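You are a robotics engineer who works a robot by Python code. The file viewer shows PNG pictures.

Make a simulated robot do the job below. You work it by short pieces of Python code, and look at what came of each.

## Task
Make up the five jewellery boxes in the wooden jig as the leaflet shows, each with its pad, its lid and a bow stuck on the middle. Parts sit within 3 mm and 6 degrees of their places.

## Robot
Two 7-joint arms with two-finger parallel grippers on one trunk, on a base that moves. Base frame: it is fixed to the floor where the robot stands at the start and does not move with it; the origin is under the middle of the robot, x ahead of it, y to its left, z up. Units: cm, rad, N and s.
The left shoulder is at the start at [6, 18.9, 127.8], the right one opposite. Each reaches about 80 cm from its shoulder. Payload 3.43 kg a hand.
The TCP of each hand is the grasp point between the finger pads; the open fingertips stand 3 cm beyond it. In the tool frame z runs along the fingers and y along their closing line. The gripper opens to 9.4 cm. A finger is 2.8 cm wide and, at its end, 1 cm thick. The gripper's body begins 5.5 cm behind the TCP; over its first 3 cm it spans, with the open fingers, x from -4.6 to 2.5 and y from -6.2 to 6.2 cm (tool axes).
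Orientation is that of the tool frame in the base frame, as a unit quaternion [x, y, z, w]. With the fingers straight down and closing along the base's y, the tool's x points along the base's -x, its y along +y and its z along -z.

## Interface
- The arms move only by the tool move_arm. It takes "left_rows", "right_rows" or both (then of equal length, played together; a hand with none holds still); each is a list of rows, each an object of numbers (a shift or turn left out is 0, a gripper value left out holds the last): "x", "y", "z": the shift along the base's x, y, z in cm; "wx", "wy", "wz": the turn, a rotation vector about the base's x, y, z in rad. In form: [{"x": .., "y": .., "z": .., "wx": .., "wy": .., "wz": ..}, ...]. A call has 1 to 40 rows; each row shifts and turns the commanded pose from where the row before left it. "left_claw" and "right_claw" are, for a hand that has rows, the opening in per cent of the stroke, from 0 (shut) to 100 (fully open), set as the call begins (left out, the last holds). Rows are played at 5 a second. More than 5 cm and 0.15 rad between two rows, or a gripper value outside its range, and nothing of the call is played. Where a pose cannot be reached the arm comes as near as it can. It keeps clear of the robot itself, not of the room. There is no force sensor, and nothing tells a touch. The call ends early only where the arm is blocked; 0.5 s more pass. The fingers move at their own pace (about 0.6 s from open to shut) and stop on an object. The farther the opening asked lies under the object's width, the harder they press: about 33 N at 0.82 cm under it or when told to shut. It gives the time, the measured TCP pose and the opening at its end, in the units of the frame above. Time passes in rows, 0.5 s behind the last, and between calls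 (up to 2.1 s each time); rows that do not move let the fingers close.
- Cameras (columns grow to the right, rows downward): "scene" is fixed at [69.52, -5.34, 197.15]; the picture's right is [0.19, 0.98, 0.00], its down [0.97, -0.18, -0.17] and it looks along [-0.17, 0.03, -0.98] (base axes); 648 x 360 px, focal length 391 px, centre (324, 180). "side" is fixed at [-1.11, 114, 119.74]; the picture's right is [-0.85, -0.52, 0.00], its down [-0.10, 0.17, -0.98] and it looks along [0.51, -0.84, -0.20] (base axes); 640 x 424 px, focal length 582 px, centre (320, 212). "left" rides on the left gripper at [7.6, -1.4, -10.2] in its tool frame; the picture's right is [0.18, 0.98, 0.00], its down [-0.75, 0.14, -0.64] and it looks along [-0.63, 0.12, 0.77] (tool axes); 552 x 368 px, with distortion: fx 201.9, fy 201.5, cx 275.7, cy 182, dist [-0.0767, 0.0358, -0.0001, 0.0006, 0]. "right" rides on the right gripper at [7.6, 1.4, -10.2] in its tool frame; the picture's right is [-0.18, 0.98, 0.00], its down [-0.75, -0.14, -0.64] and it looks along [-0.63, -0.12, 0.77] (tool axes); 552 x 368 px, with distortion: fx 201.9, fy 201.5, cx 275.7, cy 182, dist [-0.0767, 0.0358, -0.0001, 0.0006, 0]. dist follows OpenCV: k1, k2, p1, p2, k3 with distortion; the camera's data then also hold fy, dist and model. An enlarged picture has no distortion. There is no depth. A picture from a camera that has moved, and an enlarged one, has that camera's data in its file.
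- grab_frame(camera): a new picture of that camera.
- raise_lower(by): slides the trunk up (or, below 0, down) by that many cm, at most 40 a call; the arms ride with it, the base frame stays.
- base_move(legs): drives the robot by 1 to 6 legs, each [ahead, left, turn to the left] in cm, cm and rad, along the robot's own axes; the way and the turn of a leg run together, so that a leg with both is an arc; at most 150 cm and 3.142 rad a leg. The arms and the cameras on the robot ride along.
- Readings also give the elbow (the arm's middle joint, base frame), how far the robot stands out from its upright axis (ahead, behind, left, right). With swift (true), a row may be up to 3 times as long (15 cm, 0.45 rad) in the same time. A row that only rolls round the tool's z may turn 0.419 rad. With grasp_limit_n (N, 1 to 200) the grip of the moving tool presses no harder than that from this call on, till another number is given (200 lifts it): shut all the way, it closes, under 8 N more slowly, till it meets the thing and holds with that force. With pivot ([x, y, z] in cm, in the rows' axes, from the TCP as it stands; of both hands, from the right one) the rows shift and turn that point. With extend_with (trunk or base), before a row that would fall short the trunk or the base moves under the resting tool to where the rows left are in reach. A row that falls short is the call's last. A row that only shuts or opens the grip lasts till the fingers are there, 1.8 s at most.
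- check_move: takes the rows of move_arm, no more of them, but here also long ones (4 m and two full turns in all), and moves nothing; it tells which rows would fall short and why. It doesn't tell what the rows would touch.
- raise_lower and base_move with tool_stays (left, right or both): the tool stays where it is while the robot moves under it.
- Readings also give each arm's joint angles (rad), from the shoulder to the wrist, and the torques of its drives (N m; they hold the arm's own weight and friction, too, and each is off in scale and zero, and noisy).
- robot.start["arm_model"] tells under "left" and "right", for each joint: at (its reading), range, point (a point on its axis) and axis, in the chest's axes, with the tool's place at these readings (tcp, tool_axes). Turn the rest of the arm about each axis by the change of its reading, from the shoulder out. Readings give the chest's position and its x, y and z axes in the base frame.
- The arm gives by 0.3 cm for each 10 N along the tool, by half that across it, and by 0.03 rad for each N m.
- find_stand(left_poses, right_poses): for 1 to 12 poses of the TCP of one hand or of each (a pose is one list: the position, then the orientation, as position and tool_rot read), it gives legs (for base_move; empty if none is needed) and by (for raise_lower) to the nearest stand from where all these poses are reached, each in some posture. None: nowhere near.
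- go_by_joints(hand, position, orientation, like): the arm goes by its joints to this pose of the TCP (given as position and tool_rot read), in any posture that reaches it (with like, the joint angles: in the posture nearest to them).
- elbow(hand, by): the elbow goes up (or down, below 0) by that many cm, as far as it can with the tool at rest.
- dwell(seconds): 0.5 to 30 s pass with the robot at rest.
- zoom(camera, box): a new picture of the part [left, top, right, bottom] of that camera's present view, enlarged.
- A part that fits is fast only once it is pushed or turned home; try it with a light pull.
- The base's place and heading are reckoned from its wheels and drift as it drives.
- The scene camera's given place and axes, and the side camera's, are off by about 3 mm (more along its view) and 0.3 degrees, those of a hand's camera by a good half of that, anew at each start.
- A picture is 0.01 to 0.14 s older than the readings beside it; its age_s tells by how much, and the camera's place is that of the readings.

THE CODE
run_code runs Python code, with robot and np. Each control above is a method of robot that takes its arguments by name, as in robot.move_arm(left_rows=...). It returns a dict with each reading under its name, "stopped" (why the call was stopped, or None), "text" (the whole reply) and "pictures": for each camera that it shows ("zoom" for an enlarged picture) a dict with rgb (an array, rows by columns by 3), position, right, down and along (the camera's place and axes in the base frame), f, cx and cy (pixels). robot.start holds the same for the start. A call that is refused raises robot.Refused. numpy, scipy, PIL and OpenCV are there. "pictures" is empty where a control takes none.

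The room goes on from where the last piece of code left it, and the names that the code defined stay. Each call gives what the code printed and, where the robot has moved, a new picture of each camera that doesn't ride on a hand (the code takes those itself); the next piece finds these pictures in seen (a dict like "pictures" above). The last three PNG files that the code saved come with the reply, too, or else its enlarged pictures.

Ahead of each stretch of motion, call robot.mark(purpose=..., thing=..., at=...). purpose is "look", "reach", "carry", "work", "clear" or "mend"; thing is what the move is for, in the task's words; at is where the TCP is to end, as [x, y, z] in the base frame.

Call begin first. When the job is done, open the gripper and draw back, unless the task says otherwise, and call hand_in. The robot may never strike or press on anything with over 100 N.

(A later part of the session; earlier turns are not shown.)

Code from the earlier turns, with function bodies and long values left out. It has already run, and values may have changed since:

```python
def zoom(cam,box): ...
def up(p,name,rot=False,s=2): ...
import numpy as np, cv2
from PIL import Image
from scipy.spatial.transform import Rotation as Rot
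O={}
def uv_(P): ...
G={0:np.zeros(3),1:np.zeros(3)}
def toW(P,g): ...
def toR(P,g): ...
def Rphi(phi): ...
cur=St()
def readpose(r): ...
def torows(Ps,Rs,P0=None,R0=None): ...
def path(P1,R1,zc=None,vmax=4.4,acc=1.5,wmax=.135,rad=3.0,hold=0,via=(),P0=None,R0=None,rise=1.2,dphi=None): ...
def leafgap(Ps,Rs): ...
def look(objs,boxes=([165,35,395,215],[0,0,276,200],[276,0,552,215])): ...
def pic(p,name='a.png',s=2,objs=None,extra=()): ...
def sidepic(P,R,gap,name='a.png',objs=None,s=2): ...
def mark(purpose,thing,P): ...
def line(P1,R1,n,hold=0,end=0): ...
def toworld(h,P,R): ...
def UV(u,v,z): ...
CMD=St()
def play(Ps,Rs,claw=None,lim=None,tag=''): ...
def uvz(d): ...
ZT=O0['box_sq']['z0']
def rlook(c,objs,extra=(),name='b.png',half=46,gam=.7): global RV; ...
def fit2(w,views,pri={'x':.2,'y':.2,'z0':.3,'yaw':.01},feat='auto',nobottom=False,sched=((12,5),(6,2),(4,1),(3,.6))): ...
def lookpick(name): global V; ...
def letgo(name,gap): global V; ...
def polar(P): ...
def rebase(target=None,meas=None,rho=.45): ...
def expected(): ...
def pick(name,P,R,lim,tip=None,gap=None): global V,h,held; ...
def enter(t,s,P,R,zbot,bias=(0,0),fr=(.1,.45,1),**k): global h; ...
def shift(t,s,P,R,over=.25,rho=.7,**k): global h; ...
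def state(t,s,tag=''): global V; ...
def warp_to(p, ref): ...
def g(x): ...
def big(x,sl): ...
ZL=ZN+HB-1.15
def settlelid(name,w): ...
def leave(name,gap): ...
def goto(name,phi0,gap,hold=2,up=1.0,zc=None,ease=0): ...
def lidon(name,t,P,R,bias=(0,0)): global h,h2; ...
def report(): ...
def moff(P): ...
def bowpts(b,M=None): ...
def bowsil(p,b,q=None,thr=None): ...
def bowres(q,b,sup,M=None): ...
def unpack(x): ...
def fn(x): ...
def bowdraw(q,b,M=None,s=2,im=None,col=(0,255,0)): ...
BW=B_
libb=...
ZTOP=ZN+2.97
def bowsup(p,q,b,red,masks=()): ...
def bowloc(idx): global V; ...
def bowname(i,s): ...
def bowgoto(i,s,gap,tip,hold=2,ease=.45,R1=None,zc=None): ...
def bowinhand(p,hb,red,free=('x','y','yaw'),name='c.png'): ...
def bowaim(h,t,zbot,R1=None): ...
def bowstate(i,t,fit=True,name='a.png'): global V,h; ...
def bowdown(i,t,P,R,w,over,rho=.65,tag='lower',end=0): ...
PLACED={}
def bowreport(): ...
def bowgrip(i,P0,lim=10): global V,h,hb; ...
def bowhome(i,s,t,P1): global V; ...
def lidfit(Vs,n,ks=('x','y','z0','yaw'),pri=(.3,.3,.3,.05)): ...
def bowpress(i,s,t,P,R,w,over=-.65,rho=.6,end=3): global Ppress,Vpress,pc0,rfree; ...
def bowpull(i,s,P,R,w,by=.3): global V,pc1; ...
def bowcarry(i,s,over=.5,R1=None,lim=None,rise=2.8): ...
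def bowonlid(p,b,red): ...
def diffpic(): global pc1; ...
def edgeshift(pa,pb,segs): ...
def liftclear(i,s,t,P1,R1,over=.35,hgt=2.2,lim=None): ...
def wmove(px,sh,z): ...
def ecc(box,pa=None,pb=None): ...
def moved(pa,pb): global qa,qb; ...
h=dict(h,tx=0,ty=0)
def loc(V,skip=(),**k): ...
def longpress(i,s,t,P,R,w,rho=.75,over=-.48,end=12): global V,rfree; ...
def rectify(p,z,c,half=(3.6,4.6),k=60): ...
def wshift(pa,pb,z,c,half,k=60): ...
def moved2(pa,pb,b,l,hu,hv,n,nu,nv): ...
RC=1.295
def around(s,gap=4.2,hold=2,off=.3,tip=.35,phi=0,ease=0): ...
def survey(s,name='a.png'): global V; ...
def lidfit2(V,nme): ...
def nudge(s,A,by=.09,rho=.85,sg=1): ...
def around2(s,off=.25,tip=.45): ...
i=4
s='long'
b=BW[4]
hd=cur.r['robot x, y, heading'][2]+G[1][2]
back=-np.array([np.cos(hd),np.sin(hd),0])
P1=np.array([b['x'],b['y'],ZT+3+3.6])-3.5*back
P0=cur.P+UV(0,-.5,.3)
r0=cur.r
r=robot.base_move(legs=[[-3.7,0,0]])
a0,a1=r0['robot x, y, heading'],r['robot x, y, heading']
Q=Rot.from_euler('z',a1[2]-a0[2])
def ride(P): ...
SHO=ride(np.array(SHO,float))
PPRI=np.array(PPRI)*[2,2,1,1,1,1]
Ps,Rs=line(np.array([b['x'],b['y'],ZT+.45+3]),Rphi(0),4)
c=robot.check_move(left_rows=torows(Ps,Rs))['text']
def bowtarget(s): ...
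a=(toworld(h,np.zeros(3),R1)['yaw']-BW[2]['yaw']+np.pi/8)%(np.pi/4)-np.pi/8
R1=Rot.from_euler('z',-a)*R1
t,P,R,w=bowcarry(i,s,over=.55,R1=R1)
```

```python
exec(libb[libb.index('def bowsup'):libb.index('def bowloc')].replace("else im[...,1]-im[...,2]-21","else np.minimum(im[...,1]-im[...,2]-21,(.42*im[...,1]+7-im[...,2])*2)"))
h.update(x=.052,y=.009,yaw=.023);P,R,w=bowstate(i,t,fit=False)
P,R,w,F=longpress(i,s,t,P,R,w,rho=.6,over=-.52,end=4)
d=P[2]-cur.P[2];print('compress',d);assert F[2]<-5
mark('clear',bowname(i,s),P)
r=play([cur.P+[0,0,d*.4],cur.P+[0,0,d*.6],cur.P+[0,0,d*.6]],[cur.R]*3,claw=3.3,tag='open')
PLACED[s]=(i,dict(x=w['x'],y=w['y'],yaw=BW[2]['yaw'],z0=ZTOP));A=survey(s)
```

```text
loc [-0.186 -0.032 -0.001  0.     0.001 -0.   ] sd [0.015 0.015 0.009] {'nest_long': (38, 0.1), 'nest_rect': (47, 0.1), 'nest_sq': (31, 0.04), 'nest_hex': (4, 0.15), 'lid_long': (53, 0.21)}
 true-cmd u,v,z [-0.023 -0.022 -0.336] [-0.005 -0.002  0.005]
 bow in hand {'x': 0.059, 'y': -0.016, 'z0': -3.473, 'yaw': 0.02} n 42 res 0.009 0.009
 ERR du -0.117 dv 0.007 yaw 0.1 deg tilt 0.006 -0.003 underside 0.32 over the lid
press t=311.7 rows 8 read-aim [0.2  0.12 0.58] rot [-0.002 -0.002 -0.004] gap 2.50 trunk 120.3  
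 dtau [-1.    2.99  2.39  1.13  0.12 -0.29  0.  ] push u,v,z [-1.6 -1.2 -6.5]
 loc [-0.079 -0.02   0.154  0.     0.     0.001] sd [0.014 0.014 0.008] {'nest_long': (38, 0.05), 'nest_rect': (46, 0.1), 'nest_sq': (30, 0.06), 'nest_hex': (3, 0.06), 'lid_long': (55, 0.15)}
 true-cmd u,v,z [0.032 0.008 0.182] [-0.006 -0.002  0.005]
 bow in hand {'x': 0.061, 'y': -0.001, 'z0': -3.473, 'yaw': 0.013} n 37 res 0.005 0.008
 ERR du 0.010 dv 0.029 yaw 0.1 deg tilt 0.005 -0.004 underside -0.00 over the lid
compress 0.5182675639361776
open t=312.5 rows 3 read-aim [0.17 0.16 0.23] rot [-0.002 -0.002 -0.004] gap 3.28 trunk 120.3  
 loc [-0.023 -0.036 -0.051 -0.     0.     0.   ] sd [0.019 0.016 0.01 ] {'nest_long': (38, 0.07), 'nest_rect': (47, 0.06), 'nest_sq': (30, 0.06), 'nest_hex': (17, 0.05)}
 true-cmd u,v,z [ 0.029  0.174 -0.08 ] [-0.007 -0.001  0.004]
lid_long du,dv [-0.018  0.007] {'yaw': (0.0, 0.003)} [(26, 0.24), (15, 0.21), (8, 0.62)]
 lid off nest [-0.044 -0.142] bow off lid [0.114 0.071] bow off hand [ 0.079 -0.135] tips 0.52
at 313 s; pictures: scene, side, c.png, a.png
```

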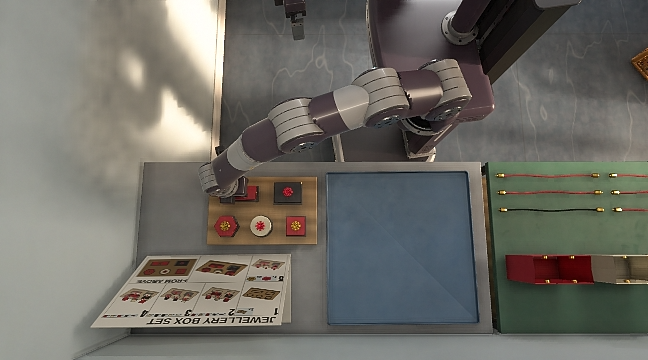

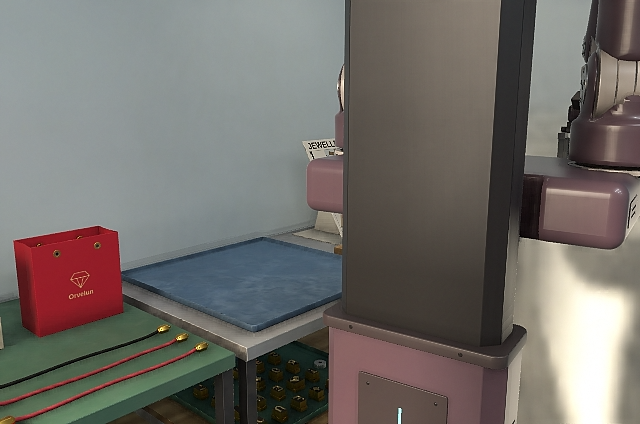

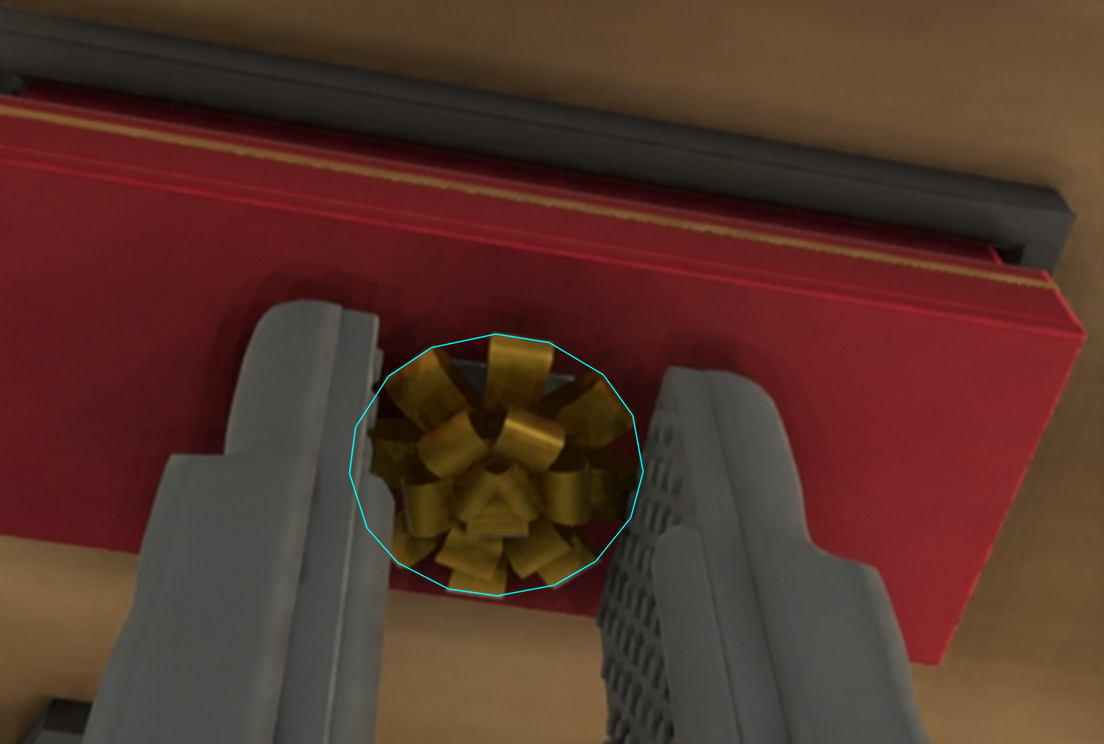

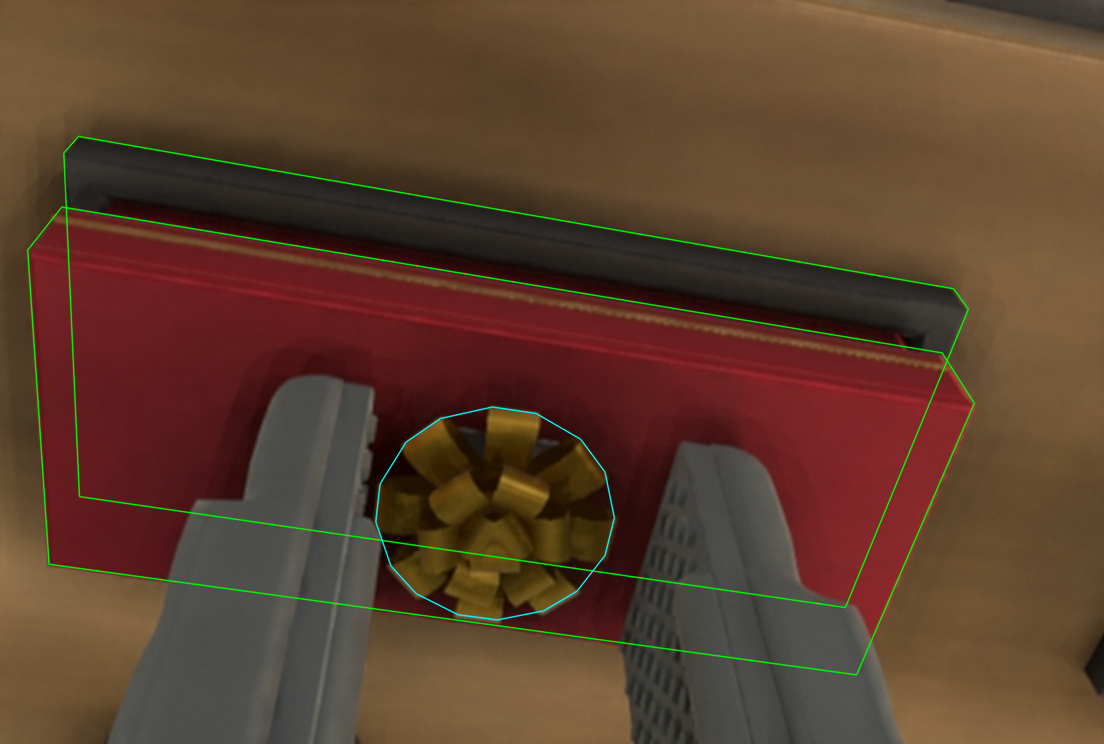

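```python
def nudge(s,A,by=.09,rho=.85,sg=1):
    i,b=PLACED[s];P=A['P'];off=uv_([b['x']-P[0],b['y']-P[1]])[1]*sg;play_=A['gap']/2-RC+off;D=play_+by
    rebase(meas=P,rho=rho);dv0=uv_((cur.P-P)[:2])[1]*sg;D-=dv0;dz=ZTOP+3.38-P[2];dz=0 if abs(dz)<.1 else dz;c0=cur.P.copy();print(' play %.3f move %.3f'%(play_,D))
    mark('work',bowname(i,s),P+UV(0,sg*D,dz))
    st=[x for x in (D-.4,D-.17,D-.07,D) if x>.03]
    play([c0+UV(0,sg*x,dz) for x in st],[cur.R]*len(st),tag='nudge');B_=survey(s)
    f=lambda k:np.round(uv_([B_[k]['x']-A[k]['x'],B_[k]['y']-A[k]['y']]),3)
    print('MOVED hand',np.round(uv_((B_['P']-P)[:2]),3),'bow',f('b'),'lid',f('l'))
    n=O['nest_'+s];c=[n['x'],n['y']];a_,b_=[rectify(x['p'],ZTOP,c,(3.2,6)) for x in (A,B_)];Image.fromarray(np.hstack([a_,b_,np.clip(128+2*(b_.astype(int)-a_),0,255).astype(np.uint8)])).save('b.png')
    O['lid_'+s].update({k:B_['l'][k] for k in ('x','y','yaw')});return B_
B=nudge(s,A,by=.09,rho=.5)
```

```text
play 0.210 move 0.399
nudge t=313.6 rows 3 read-aim [ 0.1   0.1  -0.11] rot [ 0.002 -0.    -0.003] gap 3.28 trunk 120.3  
 loc [-0.02  -0.078  0.035  0.     0.    -0.   ] sd [0.018 0.016 0.01 ] {'nest_long': (38, 0.09), 'nest_rect': (47, 0.06), 'nest_sq': (31, 0.06), 'nest_hex': (14, 0.12), 'nest_round': (6, 0.13)}
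 true-cmd u,v,z [ 0.039  0.137 -0.153] [-0.006 -0.001  0.004]
lid_long du,dv [-0.009  0.195] {'yaw': (-0.002, 0.003)} [(26, 0.29), (16, 0.28), (8, 0.65)]
 lid off nest [-0.035  0.046] bow off lid [0.104 0.069] bow off hand [ 0.068 -0.311] tips 0.31
MOVED hand [0.01  0.362] bow [-0.001  0.186] lid [0.009 0.188]
at 314 s; pictures: scene, side, a.png, b.png
```

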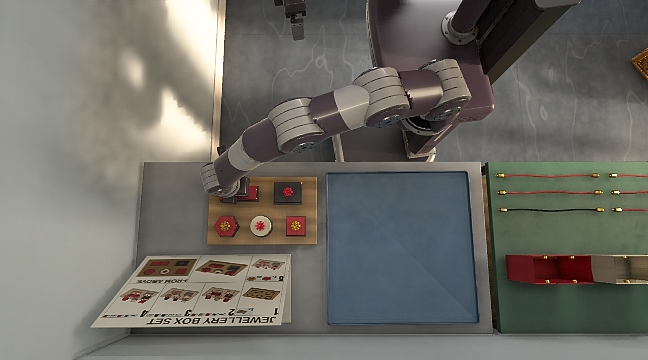

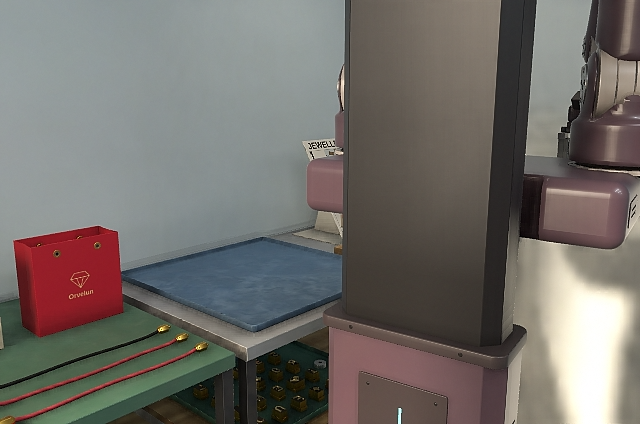

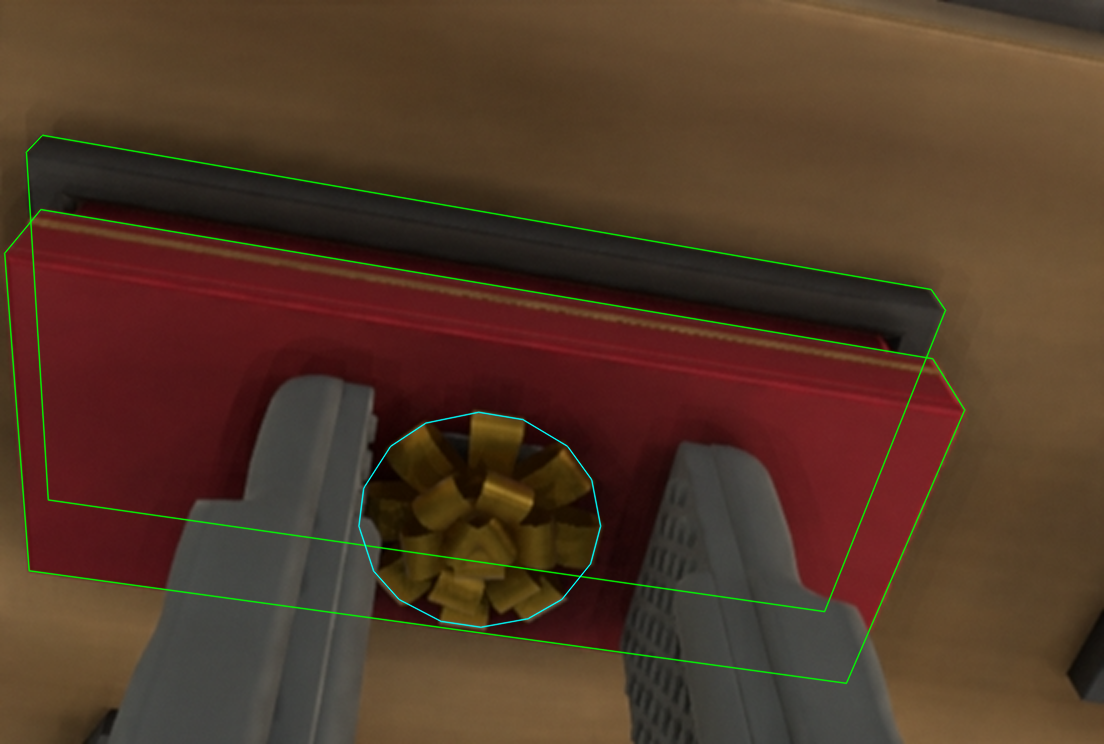

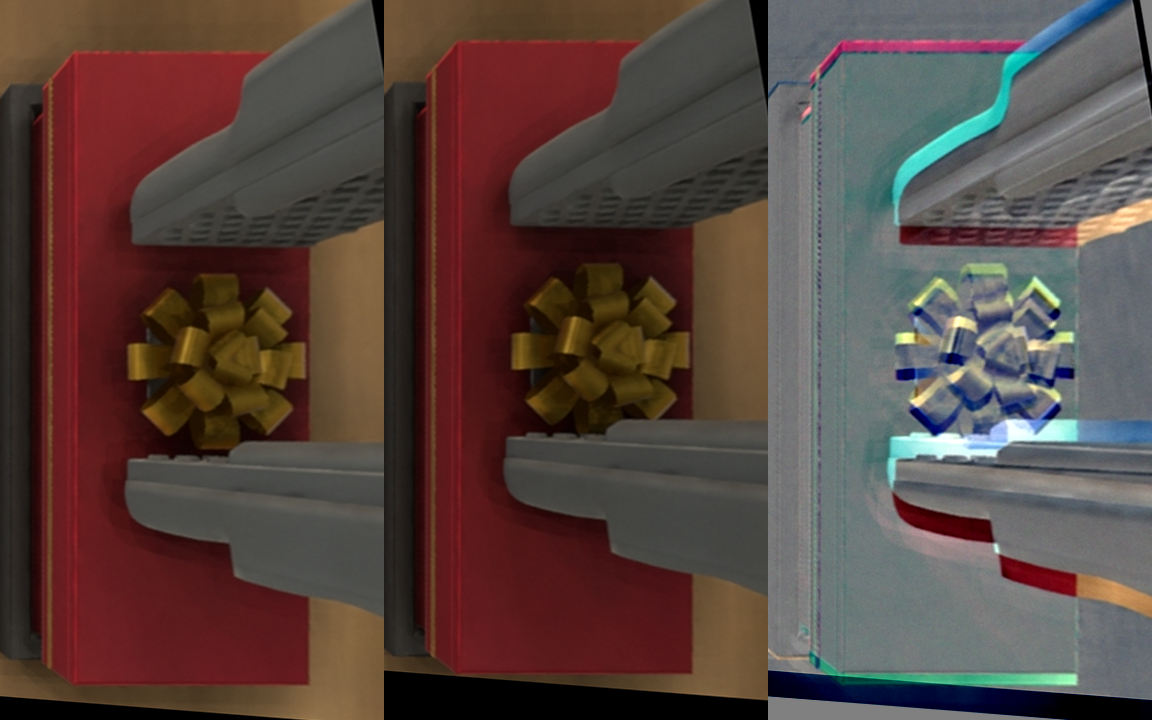

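```python
P1=UV(55,16,99);mark('clear',bowname(i,s),P1)
Ps,Rs=path(P1,Rphi(0),zc=99,rad=5,rise=4,hold=1,P0=cur.P+[0,0,.15])
c=robot.check_move(left_rows=torows(Ps,Rs))['text'];print(c,leafgap(Ps,Rs))
for p_ in Ps[:6]: print(np.round(uv_(p_[:2]),2),round(p_[2]-3-ZTOP,2))
assert 'every row' in c
r=play(Ps,Rs,claw=9.42,tag='clear');ps=bowreport()
p=zoom('side',[300,225,390,285]);up(p,'c.png')
p=robot.grab_frame(camera='left')['pictures']['left'];Image.fromarray(cv2.resize(p['rgb'],None,fx=2,fy=2,interpolation=cv2.INTER_CUBIC)).save('a.png')
```

```text
every row is in reach 12.779959032784246
[ 53.36 -16.72] 0.52
[ 53.36 -16.72] 1.17
[ 53.36 -16.72] 3.12
[ 53.36 -16.69] 6.38
[ 53.48 -14.23] 9.42
[ 53.68 -10.31] 10.55
clear t=316.8 rows 14 read-aim [ 0.    0.16 -0.22] rot [ 0.002 -0.002 -0.002] gap 9.37 trunk 120.7  
  lid_long off nest u,v [-0.038  0.042] yaw 0.05 res 0.08 n 26
  lid_rect off nest u,v [-0.068  0.15 ] yaw 0.10 res 0.02 n 14
  lid_hex off nest u,v [ 0.027 -0.021] yaw -0.30 res 0.10 n 28
  lid_round off nest u,v [-0.021  0.02 ] yaw 0.00 res 0.10 n 26
  lid_sq off nest u,v [-0.007 -0.014] yaw 0.03 res 0.03 n 28
  bow hex off lid [0.02 0.02] off nest [ 0.05 -0.  ] yaw -0.8 res 0.034
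  bow round off lid [0.05 0.06] off nest [0.03 0.08] yaw -0.6 res 0.007
  bow sq off lid [0.02 0.07] off nest [0.01 0.05] yaw -0.5 res 0.031
  bow rect off lid [-0.03 -0.01] off nest [-0.1   0.14] yaw 1.3 res 0.006
  bow long off lid [0.04 0.04] off nest [0.   0.08] yaw -1.1 res 0.033
at 317 s; pictures: scene, side, b.png, c.png, a.png
```

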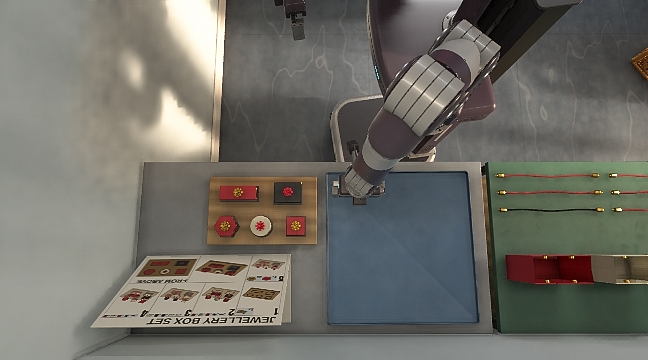

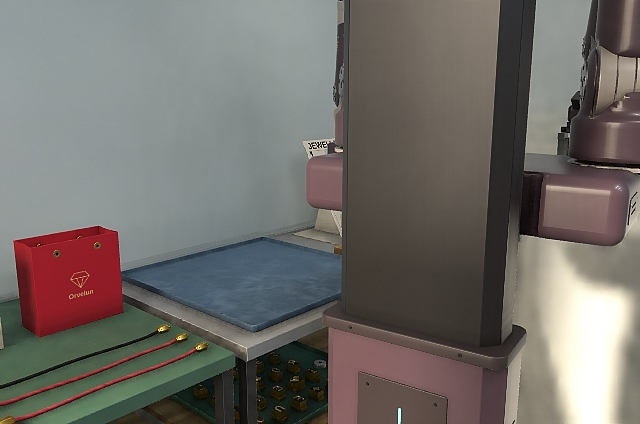

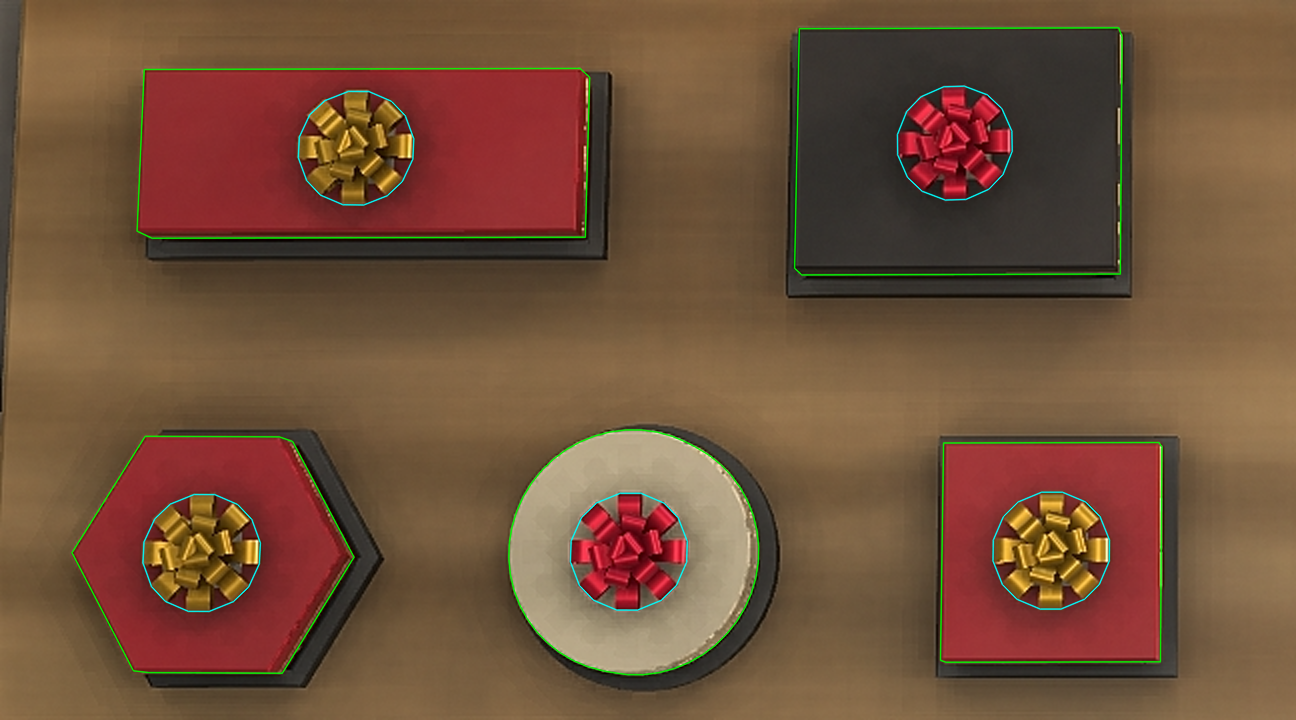

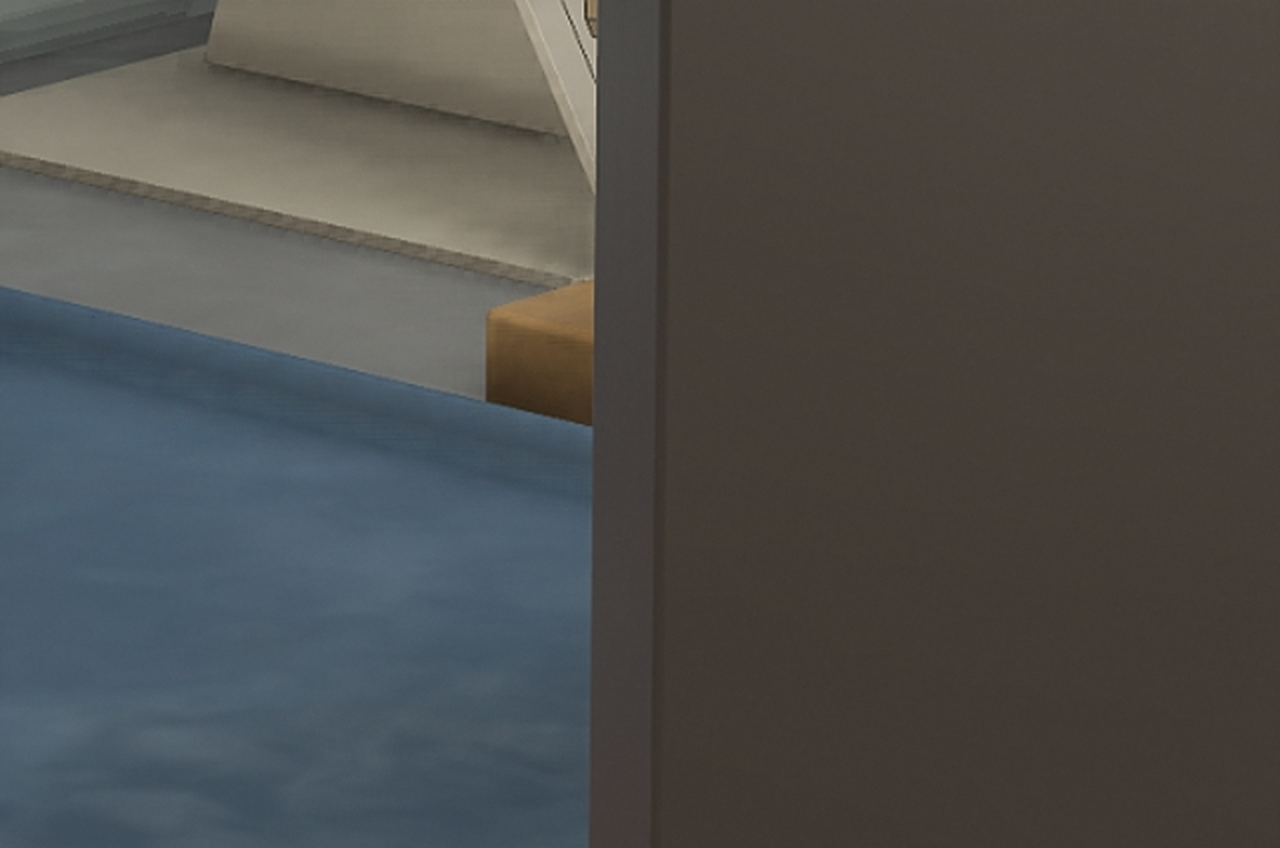

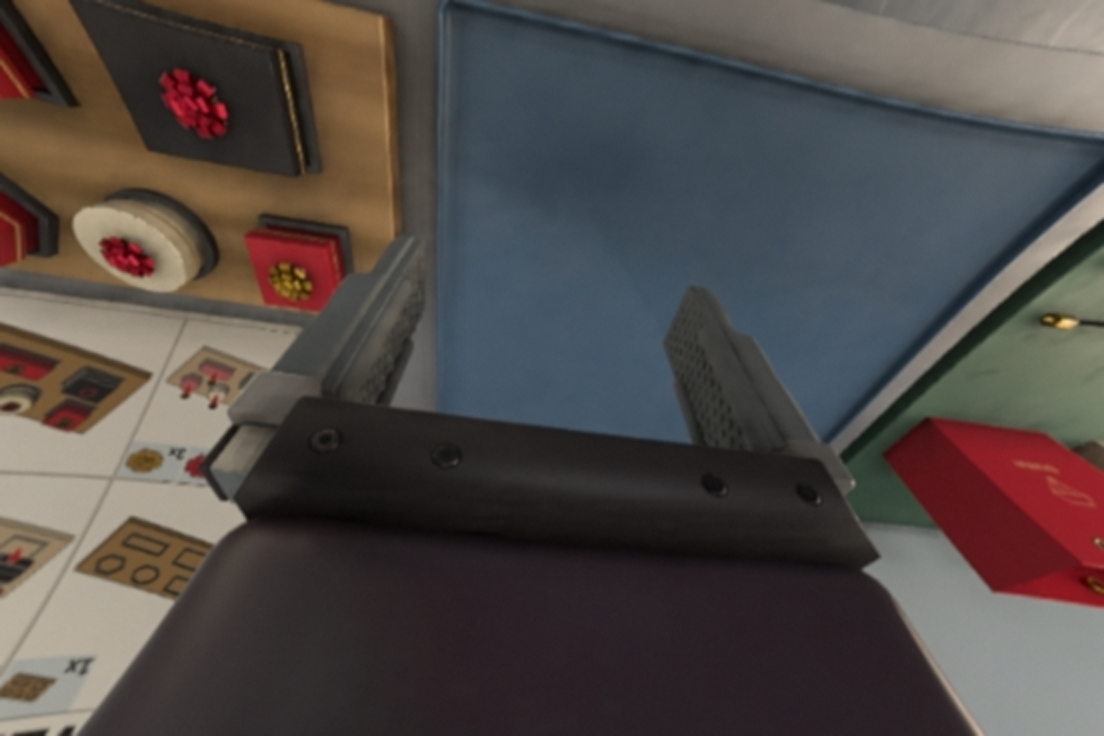

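```python
V=look(list(O),boxes=([0,0,200,135],[20,60,200,180]));P,R=loc(V,skip=['lid_round','lid_sq','lid_long','lid_hex'])
for nme in ('lid_round','lid_sq'):
    lidfit(V,nme,ks=('x','y','z0'),pri=(.02,.02,.3))
pic(V[0],'a.png')
try:
    pr1=rlook([O['lid_long']['x']+3,O['lid_long']['y']-2,ZTOP],['lid_long','lid_hex'],name='c.png',half=70)
except Exception as e: print(e)
a=robot.start['pictures']['scene']['rgb'];b_=robot.grab_frame(camera='scene')['pictures']['scene']['rgb']
Image.fromarray(cv2.resize(np.vstack([a,b_]),None,fx=1.6,fy=1.6,interpolation=cv2.INTER_CUBIC)).save('b.png')
```

```text
loc [ 0.011 -0.135 -0.013 -0.001 -0.001 -0.001] sd [0.011 0.024 0.023] {'nest_long': (17, 0.11), 'nest_rect': (37, 0.09), 'nest_sq': (43, 0.09), 'nest_hex': (38, 0.1), 'nest_round': (55, 0.1)}
lid_round du,dv [0.004 0.003] {'z0': (0.04, 0.016)} [(16, 0.07), (32, 0.13)]
lid_sq du,dv [0.019 0.011] {'z0': (0.021, 0.022)} [(8, 0.08), (22, 0.1)]
 loc [-0.086 -0.068 -0.005 -0.001  0.001 -0.   ] sd [0.043 0.058 0.046] {'nest_long': (21, 0.06), 'nest_rect': (25, 0.12), 'nest_hex': (12, 0.08), 'nest_round': (21, 0.13), 'lid_round': (6, 0.27)}
at 317 s; pictures: a.png, c.png, b.png
```

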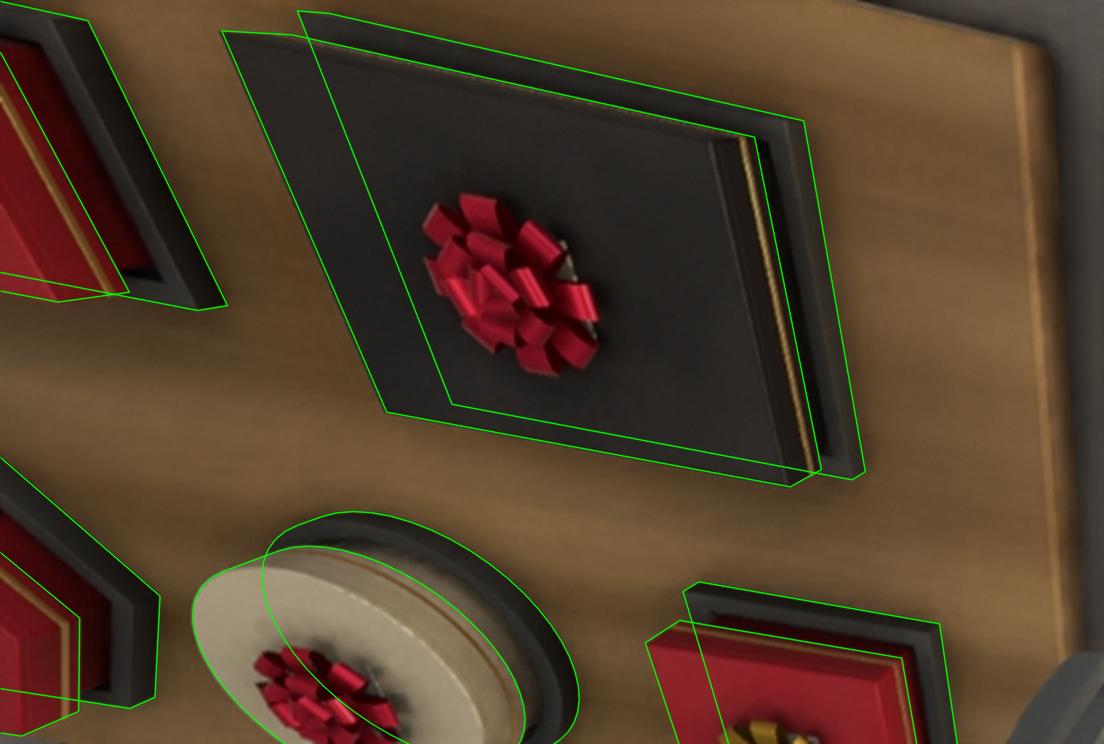

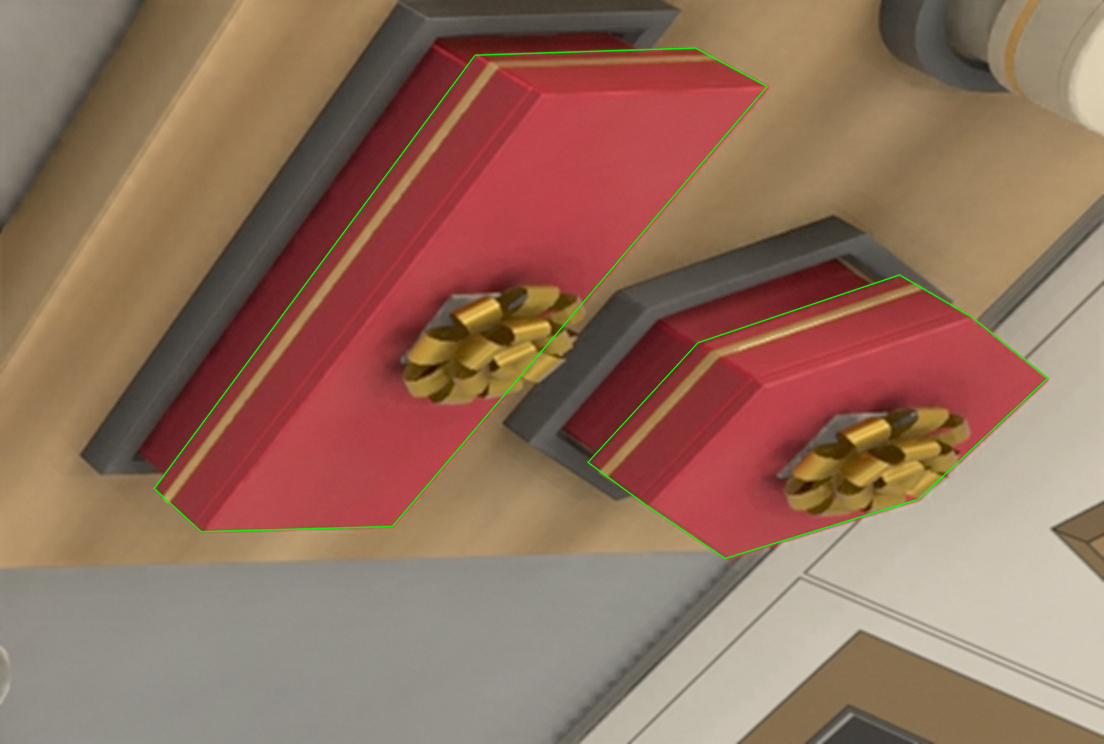

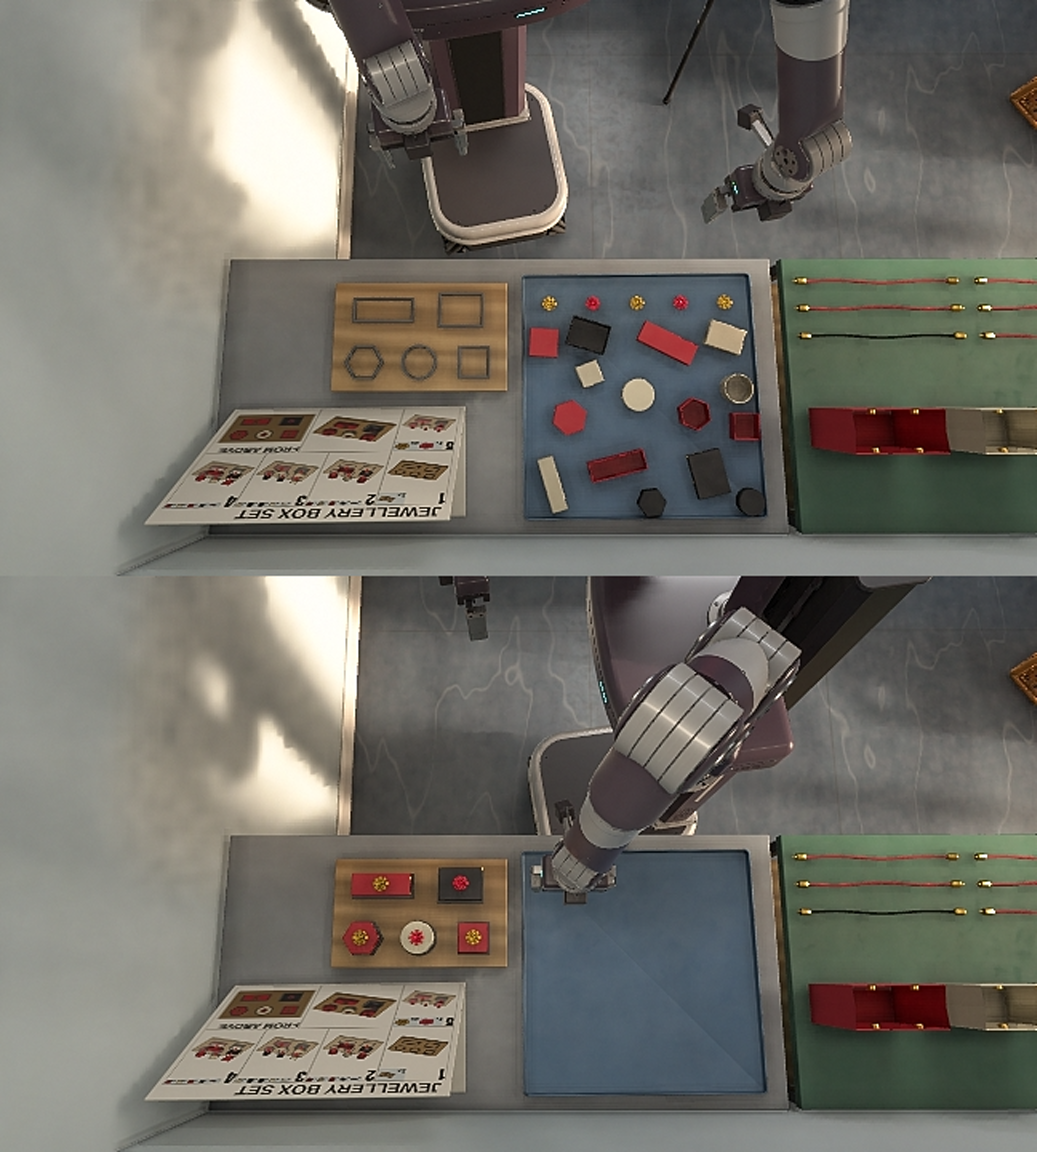

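Request:
hand_in()

```text
Handed in.
```

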